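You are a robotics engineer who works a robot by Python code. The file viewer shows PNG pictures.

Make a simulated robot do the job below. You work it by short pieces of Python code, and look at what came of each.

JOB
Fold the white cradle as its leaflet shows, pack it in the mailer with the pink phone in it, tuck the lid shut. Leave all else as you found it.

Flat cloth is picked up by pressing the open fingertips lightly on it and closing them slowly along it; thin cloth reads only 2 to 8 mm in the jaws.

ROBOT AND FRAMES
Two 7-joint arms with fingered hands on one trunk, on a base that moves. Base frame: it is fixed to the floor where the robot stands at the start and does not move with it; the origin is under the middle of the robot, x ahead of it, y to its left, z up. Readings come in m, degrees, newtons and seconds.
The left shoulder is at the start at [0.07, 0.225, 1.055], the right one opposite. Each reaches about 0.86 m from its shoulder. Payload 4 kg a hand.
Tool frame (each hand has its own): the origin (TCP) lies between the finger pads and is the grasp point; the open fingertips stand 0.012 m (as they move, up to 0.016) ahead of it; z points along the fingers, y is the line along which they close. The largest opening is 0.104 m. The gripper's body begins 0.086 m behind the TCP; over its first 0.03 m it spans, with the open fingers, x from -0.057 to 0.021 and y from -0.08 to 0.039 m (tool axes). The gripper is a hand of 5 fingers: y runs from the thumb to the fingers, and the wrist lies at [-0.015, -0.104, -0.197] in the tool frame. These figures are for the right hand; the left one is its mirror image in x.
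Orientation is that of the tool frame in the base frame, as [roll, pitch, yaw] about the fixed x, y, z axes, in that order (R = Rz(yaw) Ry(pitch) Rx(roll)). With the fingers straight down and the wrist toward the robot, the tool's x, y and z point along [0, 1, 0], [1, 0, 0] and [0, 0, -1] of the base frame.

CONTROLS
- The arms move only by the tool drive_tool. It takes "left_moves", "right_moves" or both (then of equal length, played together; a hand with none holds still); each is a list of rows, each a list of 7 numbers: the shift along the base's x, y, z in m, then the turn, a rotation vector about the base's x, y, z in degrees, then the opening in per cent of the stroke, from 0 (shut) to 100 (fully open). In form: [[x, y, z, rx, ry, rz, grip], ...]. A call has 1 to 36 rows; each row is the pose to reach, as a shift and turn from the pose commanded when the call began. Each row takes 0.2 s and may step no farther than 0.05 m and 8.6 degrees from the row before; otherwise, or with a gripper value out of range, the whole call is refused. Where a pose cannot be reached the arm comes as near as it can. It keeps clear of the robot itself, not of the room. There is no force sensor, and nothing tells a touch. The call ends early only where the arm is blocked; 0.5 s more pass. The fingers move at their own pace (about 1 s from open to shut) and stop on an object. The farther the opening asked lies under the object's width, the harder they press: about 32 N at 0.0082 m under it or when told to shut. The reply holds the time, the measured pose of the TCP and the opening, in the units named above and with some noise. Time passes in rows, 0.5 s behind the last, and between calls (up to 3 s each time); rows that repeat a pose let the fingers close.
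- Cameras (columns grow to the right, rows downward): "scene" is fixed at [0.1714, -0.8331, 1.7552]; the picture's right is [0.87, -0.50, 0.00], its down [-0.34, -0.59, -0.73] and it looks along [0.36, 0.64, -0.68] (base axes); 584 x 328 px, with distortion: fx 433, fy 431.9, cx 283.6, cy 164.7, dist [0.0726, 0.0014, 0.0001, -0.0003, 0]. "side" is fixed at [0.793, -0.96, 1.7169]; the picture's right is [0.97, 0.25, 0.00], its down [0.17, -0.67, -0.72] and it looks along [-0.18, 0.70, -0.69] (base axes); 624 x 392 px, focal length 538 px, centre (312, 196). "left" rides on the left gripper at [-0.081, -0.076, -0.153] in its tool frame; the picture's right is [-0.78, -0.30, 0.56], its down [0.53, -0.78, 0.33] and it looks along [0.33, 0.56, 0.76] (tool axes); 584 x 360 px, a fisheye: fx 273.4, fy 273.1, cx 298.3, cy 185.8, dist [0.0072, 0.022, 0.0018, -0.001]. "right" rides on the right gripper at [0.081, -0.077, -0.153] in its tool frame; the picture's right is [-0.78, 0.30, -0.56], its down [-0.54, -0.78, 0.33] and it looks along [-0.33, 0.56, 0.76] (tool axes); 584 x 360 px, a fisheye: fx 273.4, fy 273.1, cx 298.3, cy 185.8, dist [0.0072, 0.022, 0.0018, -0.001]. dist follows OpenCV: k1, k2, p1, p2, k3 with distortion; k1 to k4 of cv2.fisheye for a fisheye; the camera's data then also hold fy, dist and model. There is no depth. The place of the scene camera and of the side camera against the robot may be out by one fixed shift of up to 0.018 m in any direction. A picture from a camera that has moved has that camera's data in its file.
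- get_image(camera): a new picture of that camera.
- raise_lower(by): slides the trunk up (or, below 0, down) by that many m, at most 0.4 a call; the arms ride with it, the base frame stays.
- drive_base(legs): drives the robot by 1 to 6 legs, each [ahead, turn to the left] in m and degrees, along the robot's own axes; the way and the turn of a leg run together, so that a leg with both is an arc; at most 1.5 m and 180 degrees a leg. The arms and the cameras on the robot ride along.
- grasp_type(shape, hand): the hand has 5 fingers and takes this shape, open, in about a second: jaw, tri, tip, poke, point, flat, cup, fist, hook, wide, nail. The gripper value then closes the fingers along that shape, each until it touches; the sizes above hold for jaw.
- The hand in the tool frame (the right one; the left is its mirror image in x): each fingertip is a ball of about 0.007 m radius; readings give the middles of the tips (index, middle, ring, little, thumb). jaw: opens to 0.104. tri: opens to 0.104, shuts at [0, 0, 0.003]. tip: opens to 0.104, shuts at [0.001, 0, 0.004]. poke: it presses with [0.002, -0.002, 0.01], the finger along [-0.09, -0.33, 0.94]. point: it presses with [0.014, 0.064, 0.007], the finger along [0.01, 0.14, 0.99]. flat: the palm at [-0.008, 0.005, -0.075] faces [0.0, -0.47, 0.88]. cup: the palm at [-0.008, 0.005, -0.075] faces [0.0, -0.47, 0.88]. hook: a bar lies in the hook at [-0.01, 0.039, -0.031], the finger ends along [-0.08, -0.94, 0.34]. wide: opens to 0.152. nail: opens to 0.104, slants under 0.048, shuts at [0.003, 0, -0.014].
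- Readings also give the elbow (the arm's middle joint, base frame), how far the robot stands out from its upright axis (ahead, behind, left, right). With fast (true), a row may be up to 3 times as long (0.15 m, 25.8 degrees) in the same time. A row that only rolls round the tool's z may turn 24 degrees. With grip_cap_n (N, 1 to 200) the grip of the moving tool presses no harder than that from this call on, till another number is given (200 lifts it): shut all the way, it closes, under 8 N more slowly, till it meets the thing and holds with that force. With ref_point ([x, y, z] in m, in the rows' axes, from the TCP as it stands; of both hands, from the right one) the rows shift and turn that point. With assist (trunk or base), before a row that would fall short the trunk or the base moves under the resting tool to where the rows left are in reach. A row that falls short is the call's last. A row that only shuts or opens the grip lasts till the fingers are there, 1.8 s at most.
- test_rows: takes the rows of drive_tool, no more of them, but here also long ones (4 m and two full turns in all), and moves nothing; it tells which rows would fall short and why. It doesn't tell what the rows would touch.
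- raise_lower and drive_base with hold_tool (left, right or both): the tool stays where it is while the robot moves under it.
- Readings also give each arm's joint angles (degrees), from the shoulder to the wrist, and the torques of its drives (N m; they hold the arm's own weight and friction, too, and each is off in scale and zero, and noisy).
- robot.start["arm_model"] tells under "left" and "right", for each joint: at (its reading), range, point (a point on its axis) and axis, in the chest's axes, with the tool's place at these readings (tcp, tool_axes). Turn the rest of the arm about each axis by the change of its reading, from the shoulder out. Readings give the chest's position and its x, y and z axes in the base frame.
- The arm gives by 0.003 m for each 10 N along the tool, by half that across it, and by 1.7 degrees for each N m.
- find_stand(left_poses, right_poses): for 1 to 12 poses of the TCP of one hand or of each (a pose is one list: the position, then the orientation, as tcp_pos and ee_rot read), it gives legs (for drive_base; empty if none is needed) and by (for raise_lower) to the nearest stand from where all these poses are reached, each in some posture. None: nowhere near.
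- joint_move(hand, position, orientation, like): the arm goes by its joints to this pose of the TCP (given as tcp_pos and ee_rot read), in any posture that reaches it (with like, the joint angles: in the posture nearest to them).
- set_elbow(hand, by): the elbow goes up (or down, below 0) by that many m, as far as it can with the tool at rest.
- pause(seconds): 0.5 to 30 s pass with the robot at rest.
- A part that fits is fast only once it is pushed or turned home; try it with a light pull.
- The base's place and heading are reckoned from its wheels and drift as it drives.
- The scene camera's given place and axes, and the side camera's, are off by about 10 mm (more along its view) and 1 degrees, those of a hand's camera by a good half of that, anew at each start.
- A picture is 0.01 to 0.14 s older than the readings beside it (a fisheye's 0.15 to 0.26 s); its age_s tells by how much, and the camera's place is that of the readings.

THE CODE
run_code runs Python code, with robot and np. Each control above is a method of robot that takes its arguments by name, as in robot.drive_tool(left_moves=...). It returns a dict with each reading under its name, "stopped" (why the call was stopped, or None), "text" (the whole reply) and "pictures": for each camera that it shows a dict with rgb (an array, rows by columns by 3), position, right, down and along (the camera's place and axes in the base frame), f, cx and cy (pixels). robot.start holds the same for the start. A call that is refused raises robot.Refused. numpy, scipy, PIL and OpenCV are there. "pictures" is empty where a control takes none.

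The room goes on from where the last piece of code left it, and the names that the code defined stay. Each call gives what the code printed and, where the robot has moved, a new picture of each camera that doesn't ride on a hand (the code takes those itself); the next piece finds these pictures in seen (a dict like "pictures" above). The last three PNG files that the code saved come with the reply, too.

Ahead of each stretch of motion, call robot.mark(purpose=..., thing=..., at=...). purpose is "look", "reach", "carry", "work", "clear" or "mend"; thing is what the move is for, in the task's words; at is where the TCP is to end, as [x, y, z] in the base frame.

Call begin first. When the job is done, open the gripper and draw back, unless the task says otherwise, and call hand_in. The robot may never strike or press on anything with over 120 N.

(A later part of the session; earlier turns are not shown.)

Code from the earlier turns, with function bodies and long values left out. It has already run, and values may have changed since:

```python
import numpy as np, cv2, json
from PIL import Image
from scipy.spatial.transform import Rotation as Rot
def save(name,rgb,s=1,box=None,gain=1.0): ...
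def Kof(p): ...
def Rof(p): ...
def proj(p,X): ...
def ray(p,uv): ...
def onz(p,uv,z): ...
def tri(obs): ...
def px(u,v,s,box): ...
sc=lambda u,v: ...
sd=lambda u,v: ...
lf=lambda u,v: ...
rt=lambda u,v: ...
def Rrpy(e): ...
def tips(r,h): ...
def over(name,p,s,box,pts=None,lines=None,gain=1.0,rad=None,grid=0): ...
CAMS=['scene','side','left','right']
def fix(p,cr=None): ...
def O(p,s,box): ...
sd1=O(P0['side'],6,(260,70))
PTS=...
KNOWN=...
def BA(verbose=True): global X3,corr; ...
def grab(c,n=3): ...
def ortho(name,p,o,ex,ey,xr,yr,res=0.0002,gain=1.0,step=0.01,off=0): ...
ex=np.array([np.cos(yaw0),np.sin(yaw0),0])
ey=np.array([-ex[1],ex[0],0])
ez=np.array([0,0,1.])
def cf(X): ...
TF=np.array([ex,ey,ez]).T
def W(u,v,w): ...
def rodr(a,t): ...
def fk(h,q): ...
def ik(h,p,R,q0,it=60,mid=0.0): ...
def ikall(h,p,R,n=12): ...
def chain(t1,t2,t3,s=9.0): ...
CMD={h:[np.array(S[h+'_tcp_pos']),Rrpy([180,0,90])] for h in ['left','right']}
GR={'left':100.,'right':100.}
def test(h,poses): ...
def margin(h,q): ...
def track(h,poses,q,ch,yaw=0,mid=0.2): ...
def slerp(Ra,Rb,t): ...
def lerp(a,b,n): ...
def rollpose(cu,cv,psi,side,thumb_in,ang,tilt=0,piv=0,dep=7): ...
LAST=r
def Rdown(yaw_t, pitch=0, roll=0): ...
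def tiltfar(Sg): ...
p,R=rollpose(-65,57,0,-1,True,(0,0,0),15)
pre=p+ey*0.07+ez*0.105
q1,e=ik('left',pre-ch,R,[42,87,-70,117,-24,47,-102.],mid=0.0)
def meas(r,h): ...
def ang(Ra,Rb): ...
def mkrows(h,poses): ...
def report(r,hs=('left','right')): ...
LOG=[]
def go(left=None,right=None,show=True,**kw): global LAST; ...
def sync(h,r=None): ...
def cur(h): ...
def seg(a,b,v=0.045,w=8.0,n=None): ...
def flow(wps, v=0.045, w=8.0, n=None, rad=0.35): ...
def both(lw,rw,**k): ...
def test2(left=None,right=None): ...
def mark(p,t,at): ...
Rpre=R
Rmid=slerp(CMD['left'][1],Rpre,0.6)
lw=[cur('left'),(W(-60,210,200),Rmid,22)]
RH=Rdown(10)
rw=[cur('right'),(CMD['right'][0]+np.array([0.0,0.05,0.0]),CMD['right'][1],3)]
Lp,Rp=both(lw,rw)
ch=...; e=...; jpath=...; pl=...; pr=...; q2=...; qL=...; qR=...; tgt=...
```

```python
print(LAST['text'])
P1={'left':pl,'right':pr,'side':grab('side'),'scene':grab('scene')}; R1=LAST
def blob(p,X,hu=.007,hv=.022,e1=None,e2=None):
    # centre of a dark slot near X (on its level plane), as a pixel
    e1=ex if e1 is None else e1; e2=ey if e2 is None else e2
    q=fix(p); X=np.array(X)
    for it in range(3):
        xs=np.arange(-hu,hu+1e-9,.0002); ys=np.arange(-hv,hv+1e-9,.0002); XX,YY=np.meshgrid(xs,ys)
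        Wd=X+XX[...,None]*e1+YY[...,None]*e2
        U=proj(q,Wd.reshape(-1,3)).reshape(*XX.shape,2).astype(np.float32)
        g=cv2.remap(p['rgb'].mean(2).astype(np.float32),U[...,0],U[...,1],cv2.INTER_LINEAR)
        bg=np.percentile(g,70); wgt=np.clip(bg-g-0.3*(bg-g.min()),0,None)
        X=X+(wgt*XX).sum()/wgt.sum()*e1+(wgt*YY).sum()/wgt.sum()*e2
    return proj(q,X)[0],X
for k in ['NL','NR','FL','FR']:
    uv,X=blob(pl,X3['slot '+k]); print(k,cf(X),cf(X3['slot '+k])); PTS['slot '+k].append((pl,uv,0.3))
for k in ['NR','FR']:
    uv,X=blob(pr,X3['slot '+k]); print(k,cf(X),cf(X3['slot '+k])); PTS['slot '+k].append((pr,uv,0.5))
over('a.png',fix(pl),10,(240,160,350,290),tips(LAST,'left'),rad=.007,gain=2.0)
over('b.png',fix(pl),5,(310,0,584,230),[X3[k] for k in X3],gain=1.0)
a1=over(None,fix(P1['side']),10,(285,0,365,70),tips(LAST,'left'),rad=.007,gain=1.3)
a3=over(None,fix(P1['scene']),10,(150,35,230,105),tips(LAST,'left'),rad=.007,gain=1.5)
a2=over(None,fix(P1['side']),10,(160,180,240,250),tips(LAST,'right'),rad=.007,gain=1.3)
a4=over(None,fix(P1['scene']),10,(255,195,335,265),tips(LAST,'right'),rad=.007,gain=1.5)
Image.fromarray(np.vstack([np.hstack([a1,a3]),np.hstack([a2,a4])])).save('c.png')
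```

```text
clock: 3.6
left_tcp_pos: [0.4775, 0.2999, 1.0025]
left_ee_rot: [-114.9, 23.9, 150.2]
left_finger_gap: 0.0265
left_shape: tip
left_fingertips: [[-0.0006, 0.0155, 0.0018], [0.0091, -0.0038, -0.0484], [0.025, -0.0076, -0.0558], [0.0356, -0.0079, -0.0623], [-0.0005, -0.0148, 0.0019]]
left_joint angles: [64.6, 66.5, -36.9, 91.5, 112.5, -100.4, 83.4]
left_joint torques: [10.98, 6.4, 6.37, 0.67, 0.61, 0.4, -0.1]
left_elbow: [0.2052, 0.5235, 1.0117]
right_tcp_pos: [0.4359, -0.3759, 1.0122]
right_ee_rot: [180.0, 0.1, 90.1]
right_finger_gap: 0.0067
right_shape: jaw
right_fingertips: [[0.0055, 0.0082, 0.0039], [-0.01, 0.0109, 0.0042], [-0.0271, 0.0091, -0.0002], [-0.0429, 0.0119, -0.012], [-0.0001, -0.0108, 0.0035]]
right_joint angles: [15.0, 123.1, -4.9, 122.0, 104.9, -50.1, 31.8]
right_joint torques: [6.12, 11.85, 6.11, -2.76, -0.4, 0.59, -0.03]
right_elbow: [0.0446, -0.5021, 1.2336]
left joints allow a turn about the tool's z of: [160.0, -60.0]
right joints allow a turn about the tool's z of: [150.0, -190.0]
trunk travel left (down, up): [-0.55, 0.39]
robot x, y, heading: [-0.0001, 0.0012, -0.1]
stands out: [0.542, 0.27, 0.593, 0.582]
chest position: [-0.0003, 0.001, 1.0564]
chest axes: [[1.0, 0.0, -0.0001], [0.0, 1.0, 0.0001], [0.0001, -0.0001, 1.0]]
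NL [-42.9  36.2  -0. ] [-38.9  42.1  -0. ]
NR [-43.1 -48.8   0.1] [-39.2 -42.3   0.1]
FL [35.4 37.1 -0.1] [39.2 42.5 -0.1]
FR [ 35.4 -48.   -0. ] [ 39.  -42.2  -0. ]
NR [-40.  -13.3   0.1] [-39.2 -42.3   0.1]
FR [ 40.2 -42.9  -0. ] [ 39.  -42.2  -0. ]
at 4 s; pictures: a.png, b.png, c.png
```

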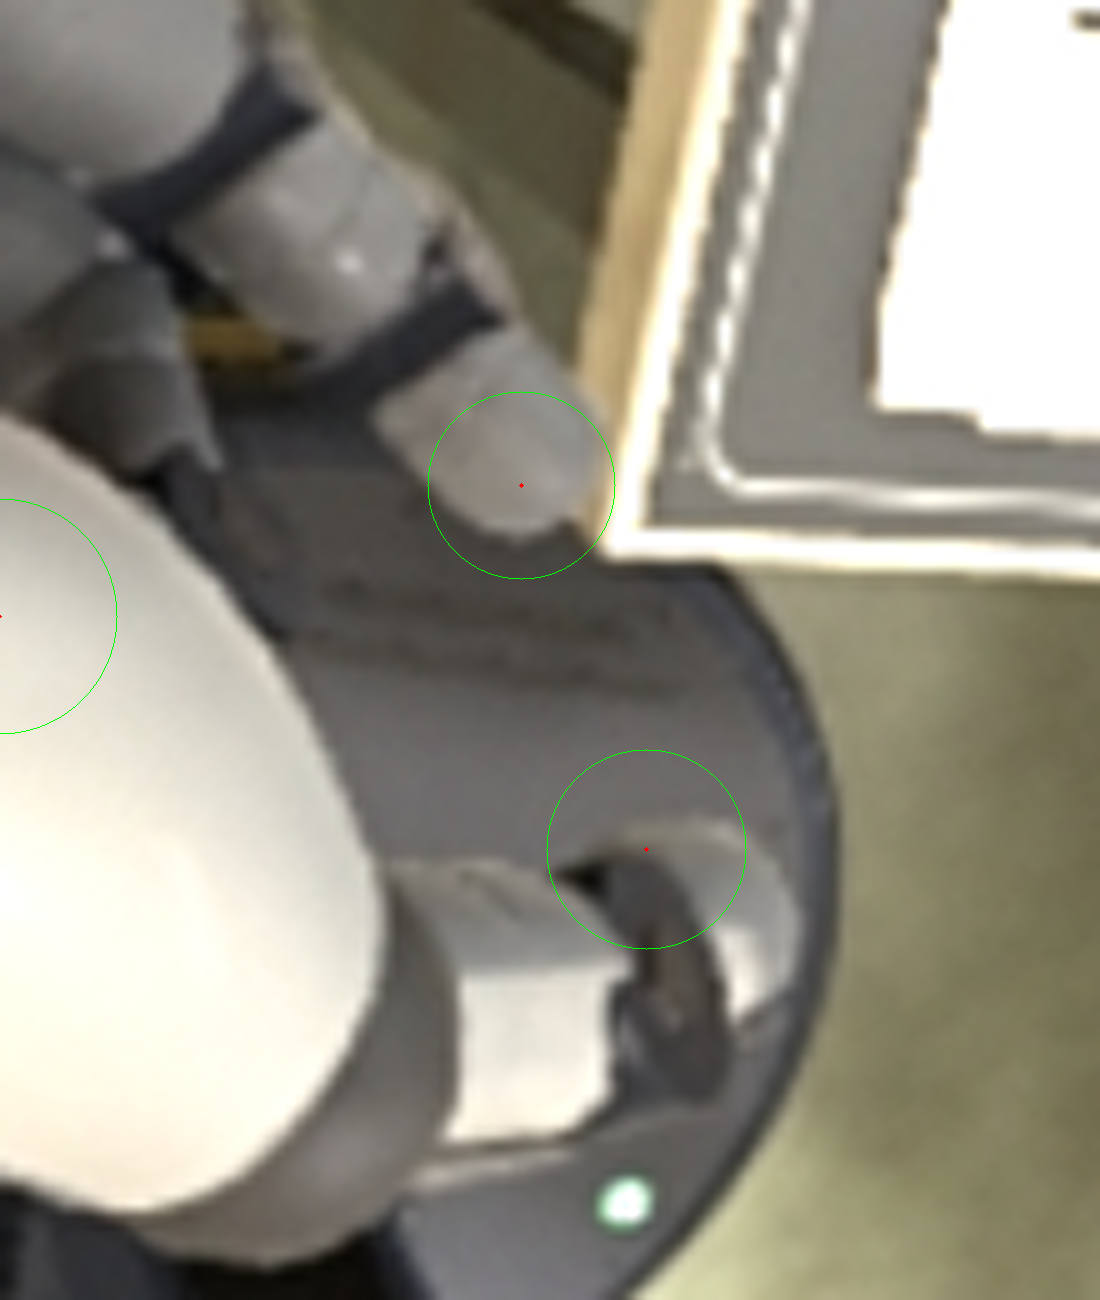

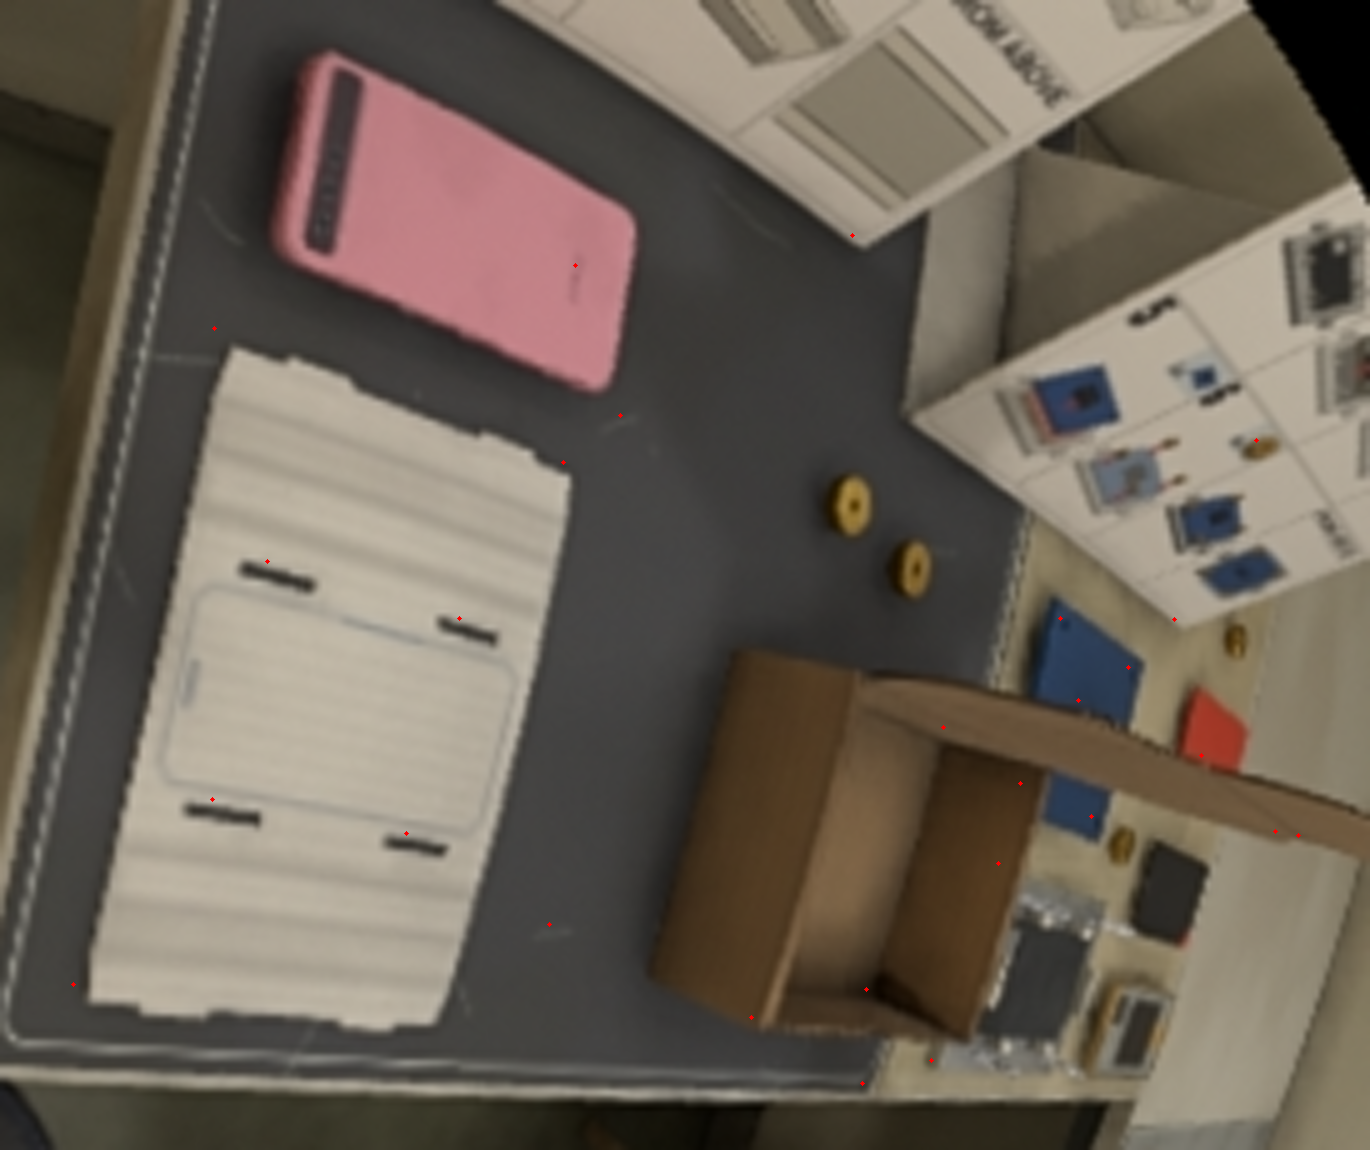

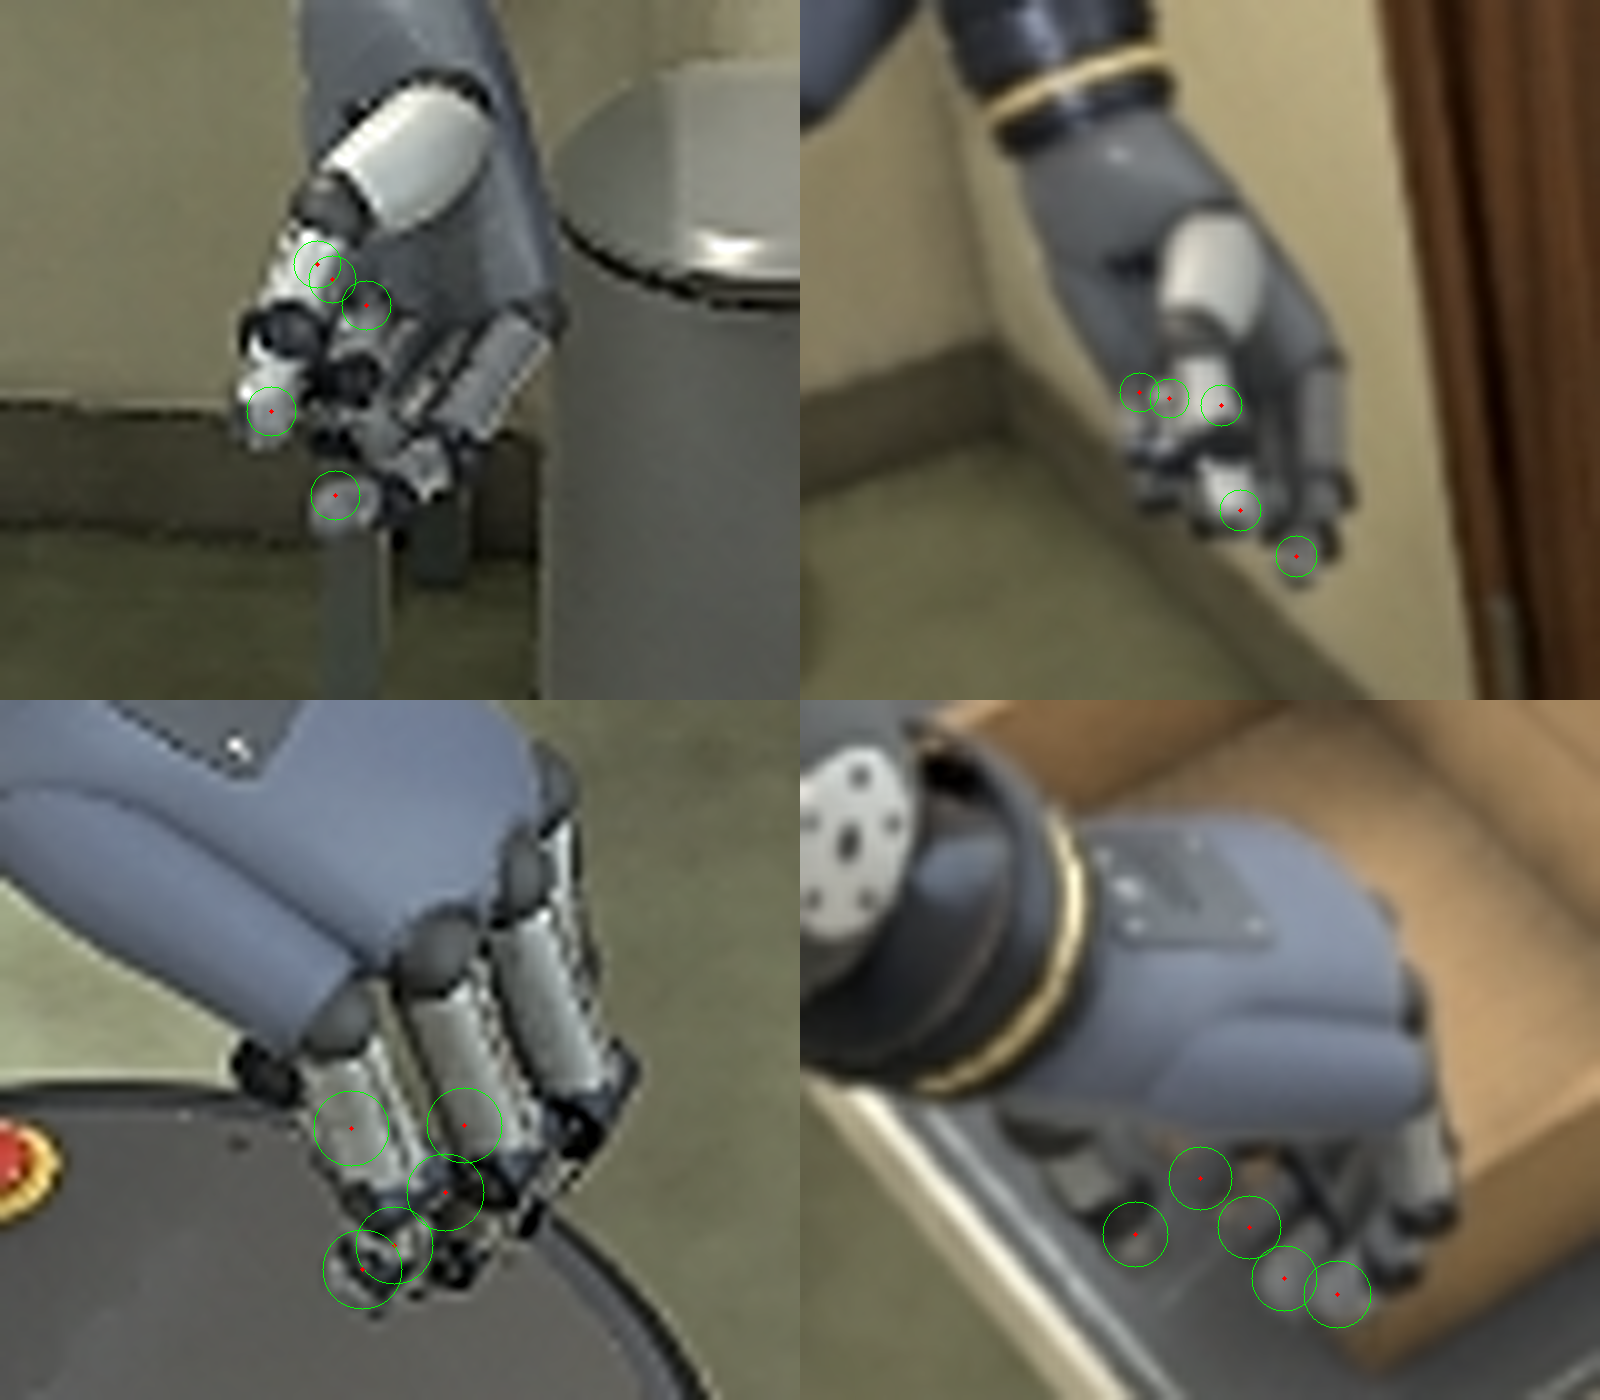

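```python
PTS['slot NR']=PTS['slot NR'][:-1]
l4=O(pl,5,(310,0))
PTS['cr FL'].append(l4(231,347)); PTS['cr FR'].append(l4(572,475)); PTS['cr NL'].append(l4(88,1001))
PTS['box FL top'].append(l4(762,1027,1)); PTS['leaf BR'].append(l4(862,247)); PTS['sp BR'].append(l4(1183,630,1))
PTS['h2'].append(l4(1064,624)); PTS['mat c'].append(l4(868,1089,.7)); PTS['logo'].append(l4(574,283,.7)); PTS['sp nut'].append(l4(1260,447,.7))
PTS['nut1']=[l4(853,505),sd1(718,959)]; PTS['nut2']=[l4(916,568),sd1(678,1087)]
rr=O(pr,2.5,(0,0))
PTS['h1'].append(rr(702,356,.7)); PTS['h2'].append(rr(734,264,.7)); PTS['h3'].append(rr(854,347,.7)); PTS['mat c'].append(rr(526,580,.7)); PTS['sp nut'].append(rr(827,104,.7)); PTS['sp BR'].append(rr(928,363,.7)); PTS['sp TR'].append(rr(1130,125,.7)); PTS['box FR bot'].append(rr(504,466,1))
ZT=BA(False)
for n in PTS:
    print(n,cf(X3[n]),[(p['cam'][:2],*map(float,np.round(proj(fix(p),X3[n])[0]-uv,1))) for p,uv,s in PTS[n]])
for X,(p,uv,s) in KNOWN: print(p['cam'],np.round(proj(fix(p),X)[0]-uv,1),end='; ')
```

```text
cost 28.095943744646156 ztab 0.804640090327599 0.0009921384372920024
scene [0.2492 1.1593 0.0386] [ 0.0021  0.0131 -0.0082]
side [ 0.5575  0.1535 -0.1744] [-0.0012  0.0027  0.0138]
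left [ 0.7589 -0.3068  0.5209] [-0.0003  0.0036 -0.0092]
right [ 0.0377 -0.1523  0.1676] [-0.0027 -0.0041  0.0145]
cr NL [-107.1   72.2    4.1] [('sc', -0.2, 0.1), ('si', -0.3, -0.2), ('le', 0.1, -0.3)]
cr FL [102.4  74.2   3.6] [('sc', -0.0, 0.0), ('si', -0.1, -0.0), ('le', 0.0, -0.1)]
cr FR [103.6 -77.6   3.4] [('sc', 0.1, -0.2), ('si', 0.1, 0.1), ('le', 0.1, 0.2), ('ri', 0.2, -0.2), ('le', -0.1, 0.1)]
slot NL [-40.8  38.9   4. ] [('sc', -0.2, 0.1), ('si', -0.2, 0.2), ('le', -0.0, 0.1), ('le', 0.0, -0.1)]
slot NR [-40.8 -45.2   4.3] [('sc', 0.0, 0.1), ('si', -0.1, 0.2), ('le', -0.0, 0.1), ('le', -0.0, -0.1)]
slot FL [37.  39.8  3.8] [('sc', -0.1, -0.0), ('si', -0.0, 0.1), ('le', 0.0, -0.0)]
slot FR [ 37.3 -44.7   3.9] [('sc', 0.2, 0.0), ('si', 0.2, 0.0), ('le', 0.1, 0.1), ('le', 0.1, -0.1), ('ri', -0.5, 0.1)]
box FL top [ -78.2 -199.3   67. ] [('sc', -0.2, -0.3), ('si', -1.3, -0.1), ('le', -0.0, -0.3), ('ri', 0.4, -0.3), ('le', -0.9, 0.2)]
box FR bot [ -76.4 -406.2    3.7] [('si', 0.2, -0.3), ('ri', 0.2, -0.2), ('sc', 0.2, -0.0), ('ri', -0.2, 0.5)]
box BR bot [  67.7 -405.1    3.7] [('si', 0.0, 0.0), ('sc', -0.1, 0.0)]
ear L tip [  66.7 -156.8  180.1] [('sc', 0.3, -0.2), ('le', 0.1, 0.1)]
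ear R tip [  66.5 -446.4  179.1] [('sc', 0.1, 1.0), ('ri', -0.3, -0.3), ('le', 0.1, -0.6)]
lid L [  66.3 -214.1  206.2] [('sc', 0.4, -0.3), ('le', 0.1, 0.1)]
lid R [  63.8 -390.6  204.5] [('sc', -1.0, 1.1), ('le', -0.2, -0.3)]
h1 [  55.7 -492.4   14.7] [('sc', 0.2, -0.1), ('si', -0.1, -0.0), ('ri', 0.0, 0.0), ('ri', -0.2, 0.1)]
h2 [ 151.8 -492.2   14.1] [('sc', -0.0, -0.1), ('si', 0.1, 0.0), ('ri', 0.2, 0.0), ('le', -0.0, 0.1), ('ri', -0.4, -0.0)]
h3 [ 152.5 -615.6   13.6] [('sc', 0.1, -0.1), ('si', 0.0, -0.1), ('ri', 0.0, 0.3), ('ri', -0.1, -0.1)]
h4 [  56.2 -616.1   14.3] [('sc', 0.0, 0.1), ('si', 0.0, -0.0)]
mat c [-129.8 -442.     2.3] [('sc', -0.2, 0.0), ('si', -0.3, -0.8), ('ri', 0.3, -0.7), ('le', -0.4, 0.1), ('ri', 0.3, 0.6)]
jig1 [-110.2 -497.5   11.6] [('sc', -0.1, -0.2), ('si', 0.4, -0.0), ('ri', 0.1, 0.3)]
jig2 [   9.4 -497.    12.8] [('sc', 0.3, -0.0), ('si', -0.0, -0.1), ('ri', -0.1, 0.1)]
leaf TL [389.2  79.6 229.4] [('sc', -0.1, -0.1), ('si', 0.0, -0.2), ('le', 0.3, -0.0)]
leaf TR [ 391.8 -227.4  227.9] [('sc', -0.0, -0.0), ('si', -0.0, 0.0)]
leaf BR [ 258.8 -230.6    4.7] [('sc', 0.1, -0.2), ('le', 0.1, 0.0), ('le', -0.1, 0.1)]
leaf BL [257.6  76.2   6.1] [('sc', 0.0, 0.1), ('si', 0.0, -0.1)]
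leaf x [ 317.7 -126.3  109.5] [('sc', -0.1, 0.6), ('si', -0.1, 0.1), ('le', -0.3, -0.1)]
sp BR [ 204.9 -709.6    5.2] [('sc', -0.1, -0.2), ('ri', 0.4, 0.1), ('le', -0.6, -0.6), ('ri', -0.3, 0.1)]
sp TR [ 353.7 -707.4  264.8] [('sc', 0.0, 0.3), ('ri', -0.0, -0.5), ('ri', 0.1, 0.1)]
sp nut [ 264.7 -484.1  112.6] [('sc', 0.1, 0.0), ('si', -0.0, 0.0), ('ri', 0.1, -0.2), ('le', 0.1, 0.1), ('ri', -0.4, 0.3)]
logo [168.2 -48.7  17.5] [('si', 0.1, 0.2), ('le', 0.1, 0.7), ('le', 1.1, -0.8)]
scr1 [ 129.9 -101.9    3.7] [('si', 0.1, -0.0), ('le', 0.1, 0.1)]
scr2 [ -66.5 -133.8    3.4] [('le', 0.4, 0.3), ('ri', 0.1, -0.7)]
nut1 [ 144.1 -247.9   12.7] [('le', -0.0, 0.1), ('si', 0.1, -0.0)]
nut2 [ 133.2 -312.3   13.4] [('le', -0.0, 0.1), ('si', 0.1, -0.0)]
left [-0.6  0.8]; left [0.5 0.2]; left [0.3 0.4]; left [-3.3 -2.3]; right [-0.6 -0.6]; right [-0.1  0.1]; right [-1.   0.3]; right [ 1.1 -0.2]; side [0.9 0.4]; side [0.3 0.2]; side [-0.3  0.5]; side [-1.   0.5]; scene [ 0.  -0.3]; scene [-0.6 -0.4]; scene [ 0.  -0.2]; scene [-0.4  1. ];
at 4 s; pictures: none, as the robot has not moved
```

```python
C0=np.mean([X3['slot '+k] for k in ['NL','NR','FL','FR']],0); print(C0)
from scipy.optimize import minimize
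ch=np.array(LAST['chest position'])
p,Rpre=rollpose(-65,57,0,-1,True,(0,0,0),15); Ppre=p+ey*0.07+ez*0.105
q1,e=ik('left',Ppre-ch,Rpre,q1)
def cost(x):
    q=np.array([*x[:5],30,x[5]])
    pts=[fk('left',qL+(q-qL)*t) for t in np.linspace(0,1,7)]+[fk('left',q+(q1-q)*t) for t in np.linspace(0,1,4)[1:]]
    Lh=sum(np.linalg.norm(a[0]-b[0])+0.6*np.linalg.norm(a[2][3]-b[2][3])+0.6*np.linalg.norm(a[2][5]-b[2][5])+0.002*ang(a[1],b[1]) for a,b in zip(pts,pts[1:]))
    pen=sum(max(0,0.93-(a[0]+ch)[2])**2*200 for a in pts[:7])
    return Lh+pen+1e-3*max(0,abs(x[4]+17)-25)**2
r_=minimize(cost,[50,90,-60,105,0,-80],method='Powell'); qm=np.array([*r_.x[:5],30,r_.x[5]]); print(qm,r_.fun,q1)
jpath('left',qL,qm,9); jpath('left',qm,q1,4)
```

```text
[0.5594 0.0944 0.8049]
[ 44.0805  96.8782 -61.2731 121.9437   9.3513  30.       1.2207] 1.3858709161745077 [  44.0603   97.1404  -66.3     113.0459  -17.4733   60.4885 -103.9111]
0.0 tcp [-59.  214.5 196.9] wrist [-48.5 373.8 353.7] elbow [-305.2  465.8  204.7] cam [ 20.4 288.7 351.7] dev 0.000
0.1 tcp [ -7.9 234.8 161.1] wrist [-58.7 371.3 330.8] elbow [-323.7  476.4  207.1] cam [ 13.1 289.4 340.9] dev 0.063
0.2 tcp [ 33.8 264.3 139.8] wrist [-70.7 369.3 307.4] elbow [-342.2  485.8  211.4] cam [ -6.  282.6 323.7] dev 0.116
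0.4 tcp [ 62.6 290.3 134.3] wrist [-84.6 367.9 283.8] elbow [-360.7  493.9  217.6] cam [-34.2 271.4 295.6] dev 0.154
0.5 tcp [ 76.4 302.  140.3] wrist [-100.7  367.   260.6] elbow [-378.9  500.6  225.5] cam [-68.1 262.6 255.8] dev 0.172
0.6 tcp [ 72.9 293.5 149.7] wrist [-119.   366.6  238.3] elbow [-396.6  505.9  235.3] cam [-104.2  262.4  208.1] dev 0.165
0.8 tcp [ 49.8 266.1 153.4] wrist [-139.6  366.5  217.4] elbow [-413.7  509.9  246.7] cam [-139.1  273.6  159.6] dev 0.134
0.9 tcp [  4.3 227.1 145.5] wrist [-162.3  366.7  198.4] elbow [-429.8  512.3  259.6] cam [-170.4  293.7  117.2] dev 0.078
1.0 tcp [-64.4 188.6 125. ] wrist [-186.9  366.9  181.7] elbow [-445.   513.3  274. ] cam [-197.4  316.9   84.9] dev 0.000
0.0 tcp [-64.4 188.6 125. ] wrist [-186.9  366.9  181.7] elbow [-445.   513.3  274. ] cam [-197.4  316.9   84.9] dev 0.000
0.3 tcp [-77.  190.5 127.3] wrist [-182.5  382.4  172.7] elbow [-445.5  513.3  273.8] cam [-140.3  360.5   74.1] dev 0.022
0.7 tcp [-110.4  189.4  122.8] wrist [-179.2  398.3  163.8] elbow [-446.   513.4  273.6] cam [-93.2 376.3  99.8] dev 0.023
1.0 tcp [-162.  197.  105.] wrist [-177.   414.6  154.8] elbow [-446.6  513.4  273.4] cam [-81.  364.5 138.8] dev 0.000
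at 4 s; pictures: none, as the robot has not moved
```

```python
def jmove(h,p,R,like):
    global LAST
    r=robot.joint_move(hand=h,position=[float(x) for x in p],orientation=[float(x) for x in Rot.from_matrix(R).as_euler('xyz',degrees=True)],like=[float(x) for x in like])
    LAST=r; LOG.append(r); CMD[h]=[np.array(p),R]; report(r,[h]); return r
def trunk(by,**k):
    global LAST
    r=robot.raise_lower(by=by,**k); LAST=r; LOG.append(r)
    for h in CMD:
        if k.get('hold_tool') not in (h,'both'): CMD[h][0]=CMD[h][0]+ez*by
    report(r); return r
pm,Rm,_,_=fk('left',qm); pm=pm+ch
mark('reach','white cradle',pm)
jmove('left',pm,Rm,qm)
tgt=W(-25,-30,150); q2,e=ik('right',tgt-ch,RH,q2,mid=0.2)
mark('reach','white cradle',tgt)
jmove('right',tgt,RH,q2)
P2={c:grab(c) for c in CAMS}; R2=LAST
over('a.png',fix(P2['left']),2.5,None,list(tips(LAST,'left'))+[X3['slot '+k] for k in ['NL','NR','FL','FR']],gain=1.2); over('b.png',fix(P2['right']),2.5,None,list(tips(LAST,'right'))+[X3['slot '+k] for k in ['NL','NR','FL','FR']],gain=1.2)
```

```text
t 7.2 stopped None chest z 1.0537
left T [-65.2 187.9 125. ] err [-0.7 -0.7 -0. ] rot err 0.1 gap 0.0232 q [37.0, 97.9, -54.5, 122.0, 11.8, 30.5, -0.7] tq [4.93, 11.8, 6.42, 0.55, 0.86, 0.58, 0.05]
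    tips [[-69.2, 169.2, 128.1], [-100.6, 210.8, 148.2], [-99.0, 218.0, 164.9], [-99.0, 222.1, 176.3], [-55.5, 203.8, 119.8]]
t 11.3 stopped None chest z 1.0556
right T [-25.3 -30.8 149.5] err [-0.3 -0.8 -0.5] rot err 0.3 gap 0.0033 q [100.1, 13.9, -84.8, 96.6, 66.8, -82.1, 68.1] tq [17.05, 1.27, 8.06, -0.27, -0.71, 0.21, -0.08]
    tips [[-18.2, -24.0, 145.5], [-14.7, -40.2, 144.5], [-11.7, -56.0, 149.6], [-6.2, -71.0, 161.4], [-34.1, -32.7, 146.7]]
at 11 s; pictures: scene, side, a.png, b.png
```

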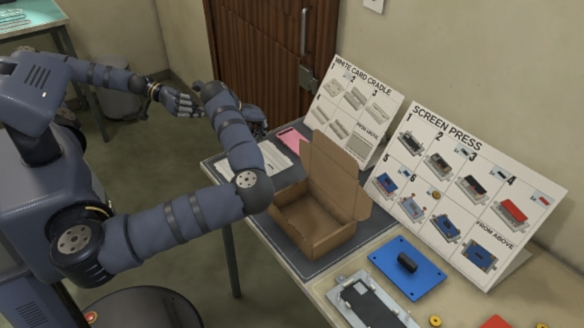

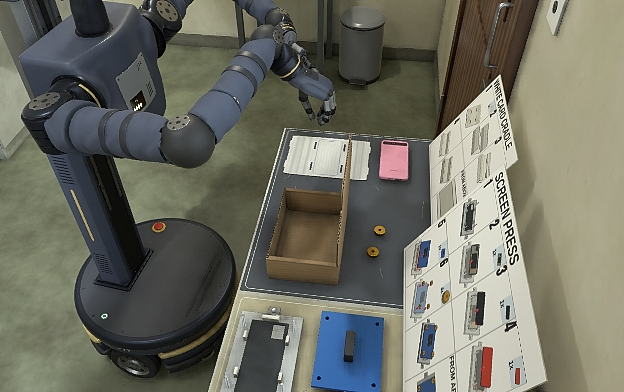

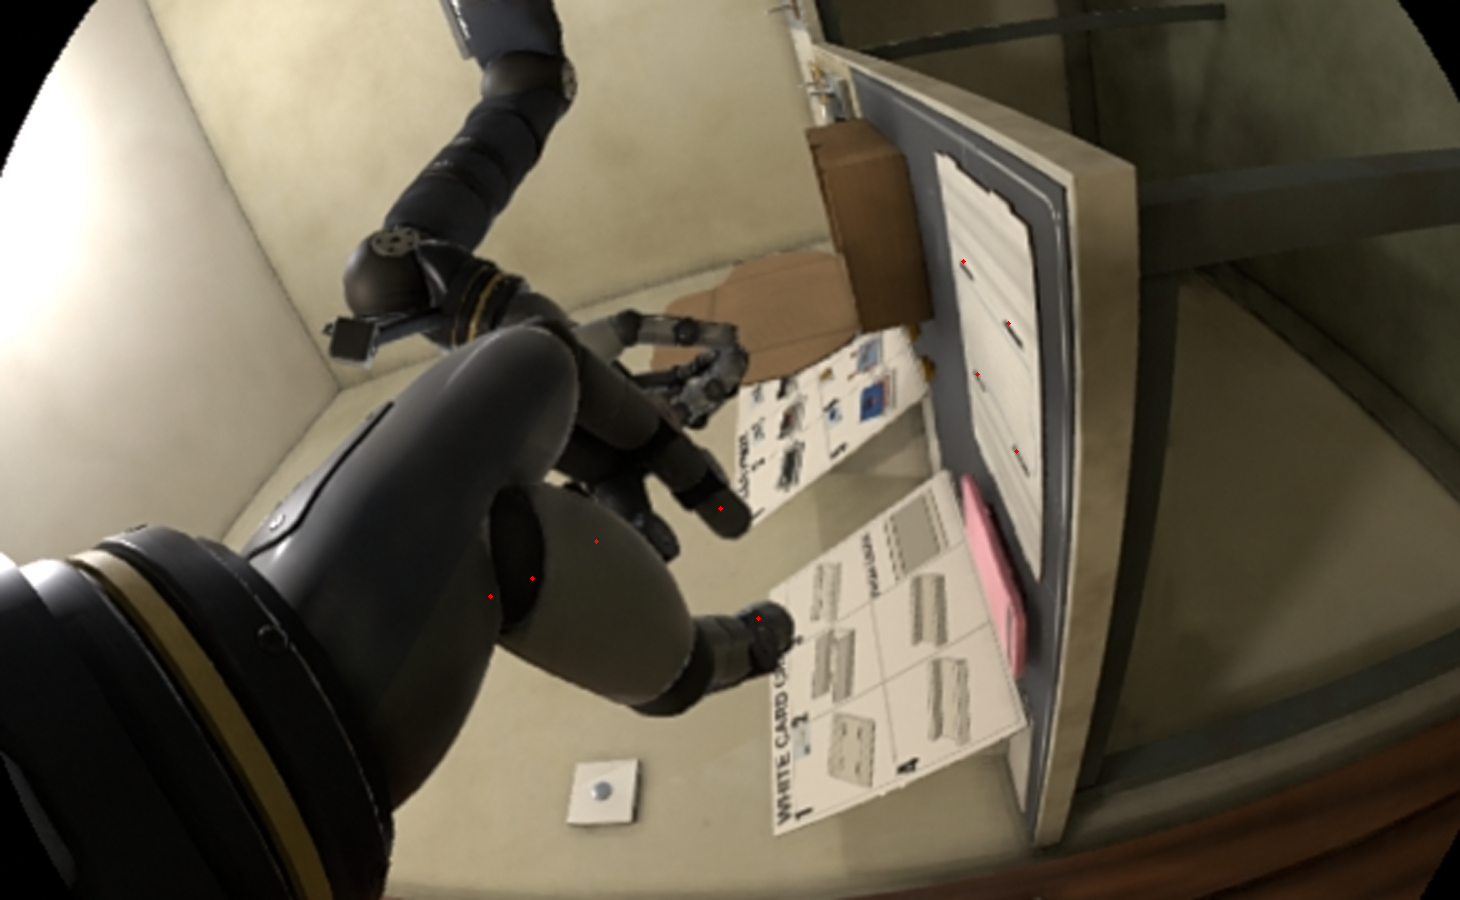

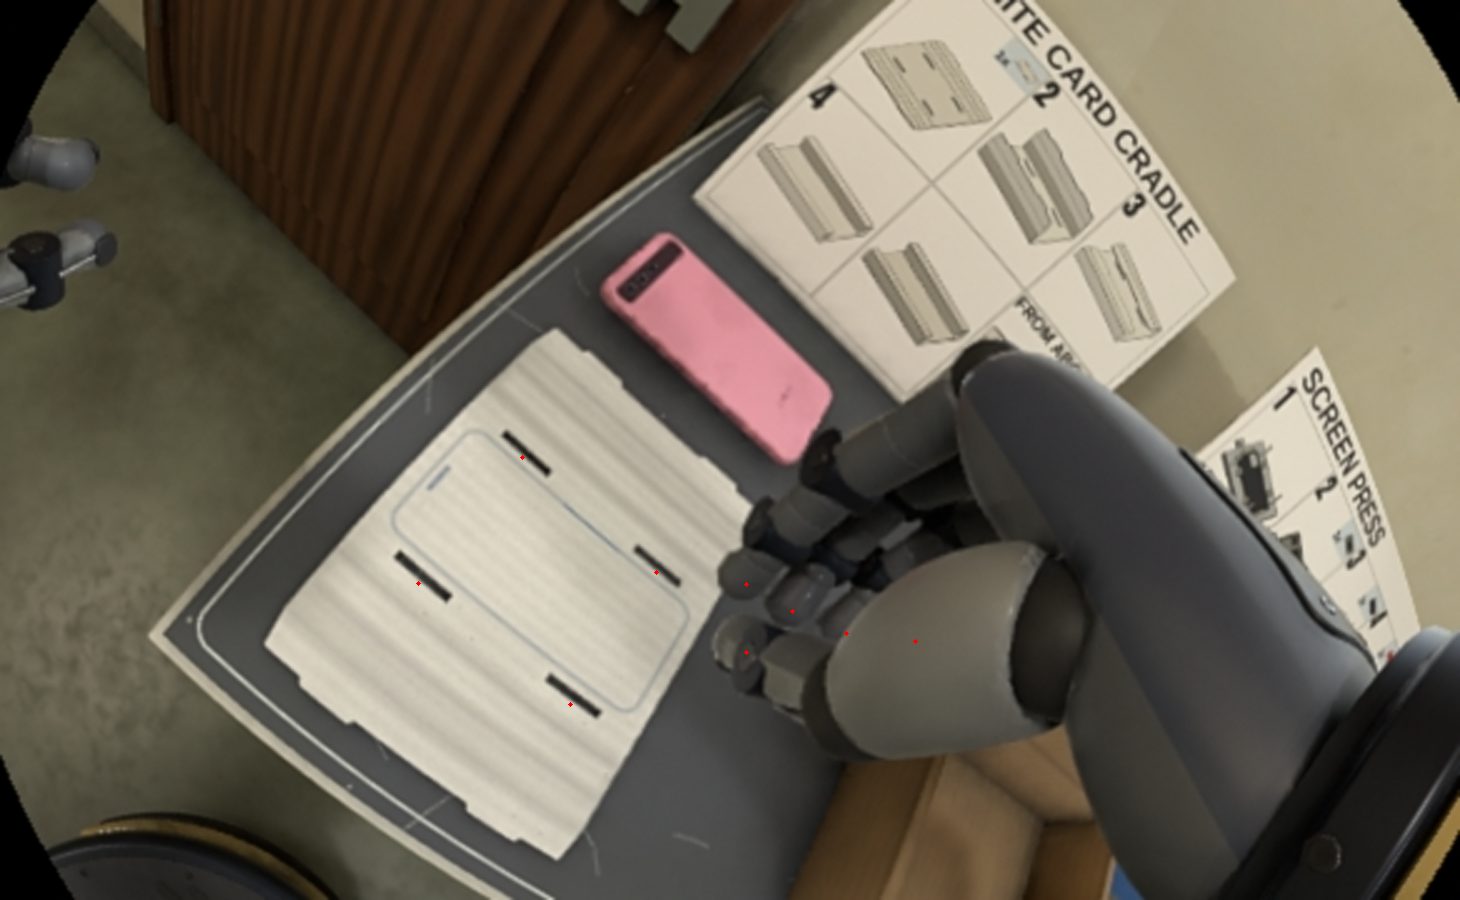

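```python
over('a.png',fix(P2['right']),4.5,(0,0,350,350),list(tips(R2,'left'))+[X3[k] for k in X3],gain=1.1)
over('b.png',fix(P2['left']),6,(260,10,470,345),list(tips(R2,'right'))+list(tips(R2,'left'))+[X3[k] for k in X3],gain=1.2)
```

```text
at 11 s; pictures: a.png
```

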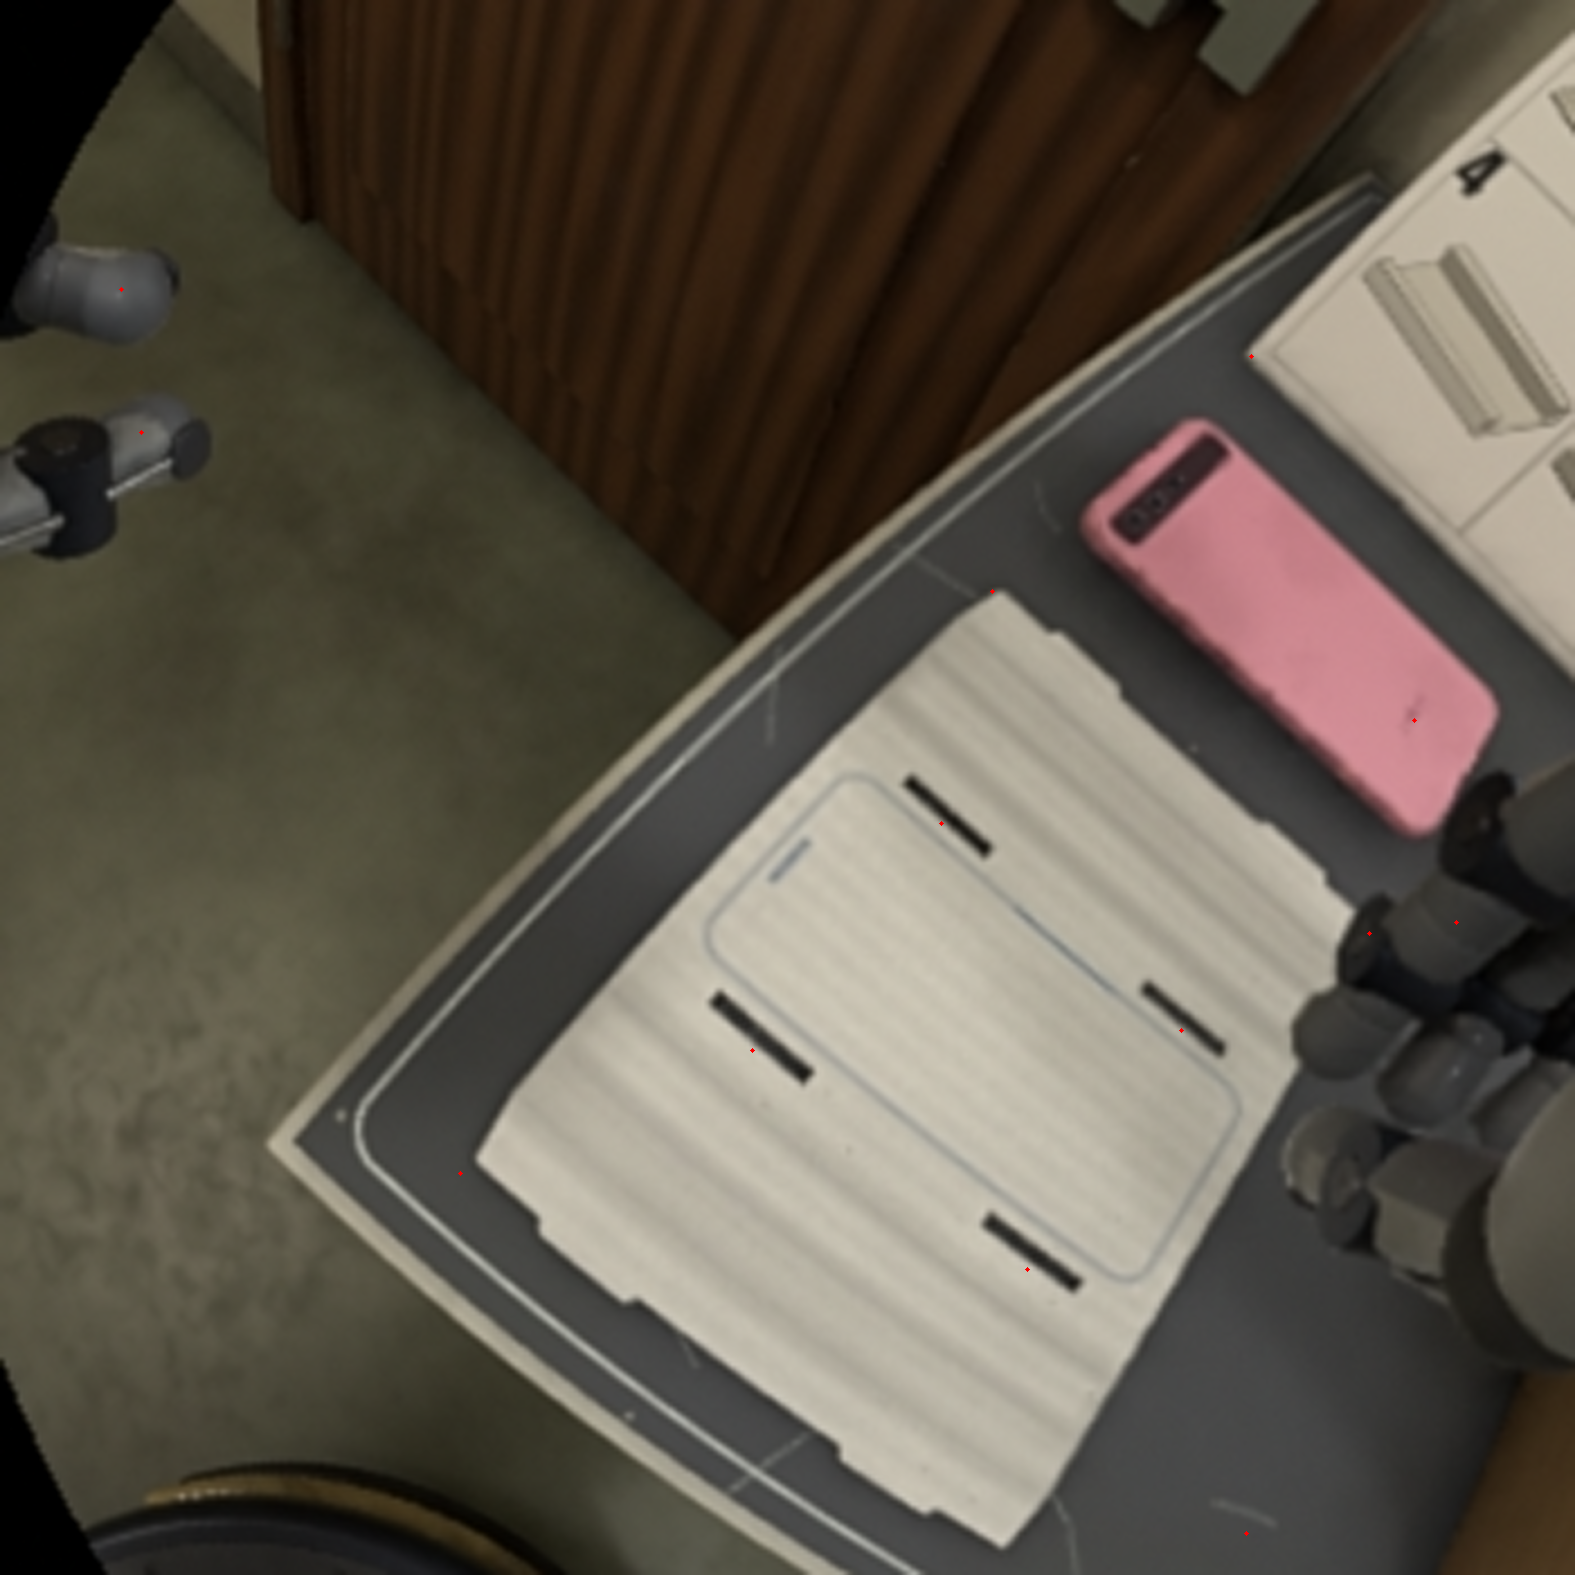

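```python
over('b.png',fix(P2['left']),4.5,(260,10,470,345),list(tips(R2,'right'))+list(tips(R2,'left'))+[X3[k] for k in X3],gain=1.2)
print(R2['left_fingertips'],R2['right_fingertips'])
```

```text
[[0.0003, 0.019, 0.0034], [0.0089, -0.0028, -0.0473], [0.0253, -0.0064, -0.0545], [0.036, -0.0077, -0.0599], [-0.0001, -0.0191, 0.0031]] [[0.0055, 0.0082, 0.0039], [-0.0111, 0.0089, 0.0049], [-0.0271, 0.0091, -0.0002], [-0.0429, 0.0119, -0.012], [-0.0004, -0.009, 0.0028]]
at 11 s; pictures: b.png
```

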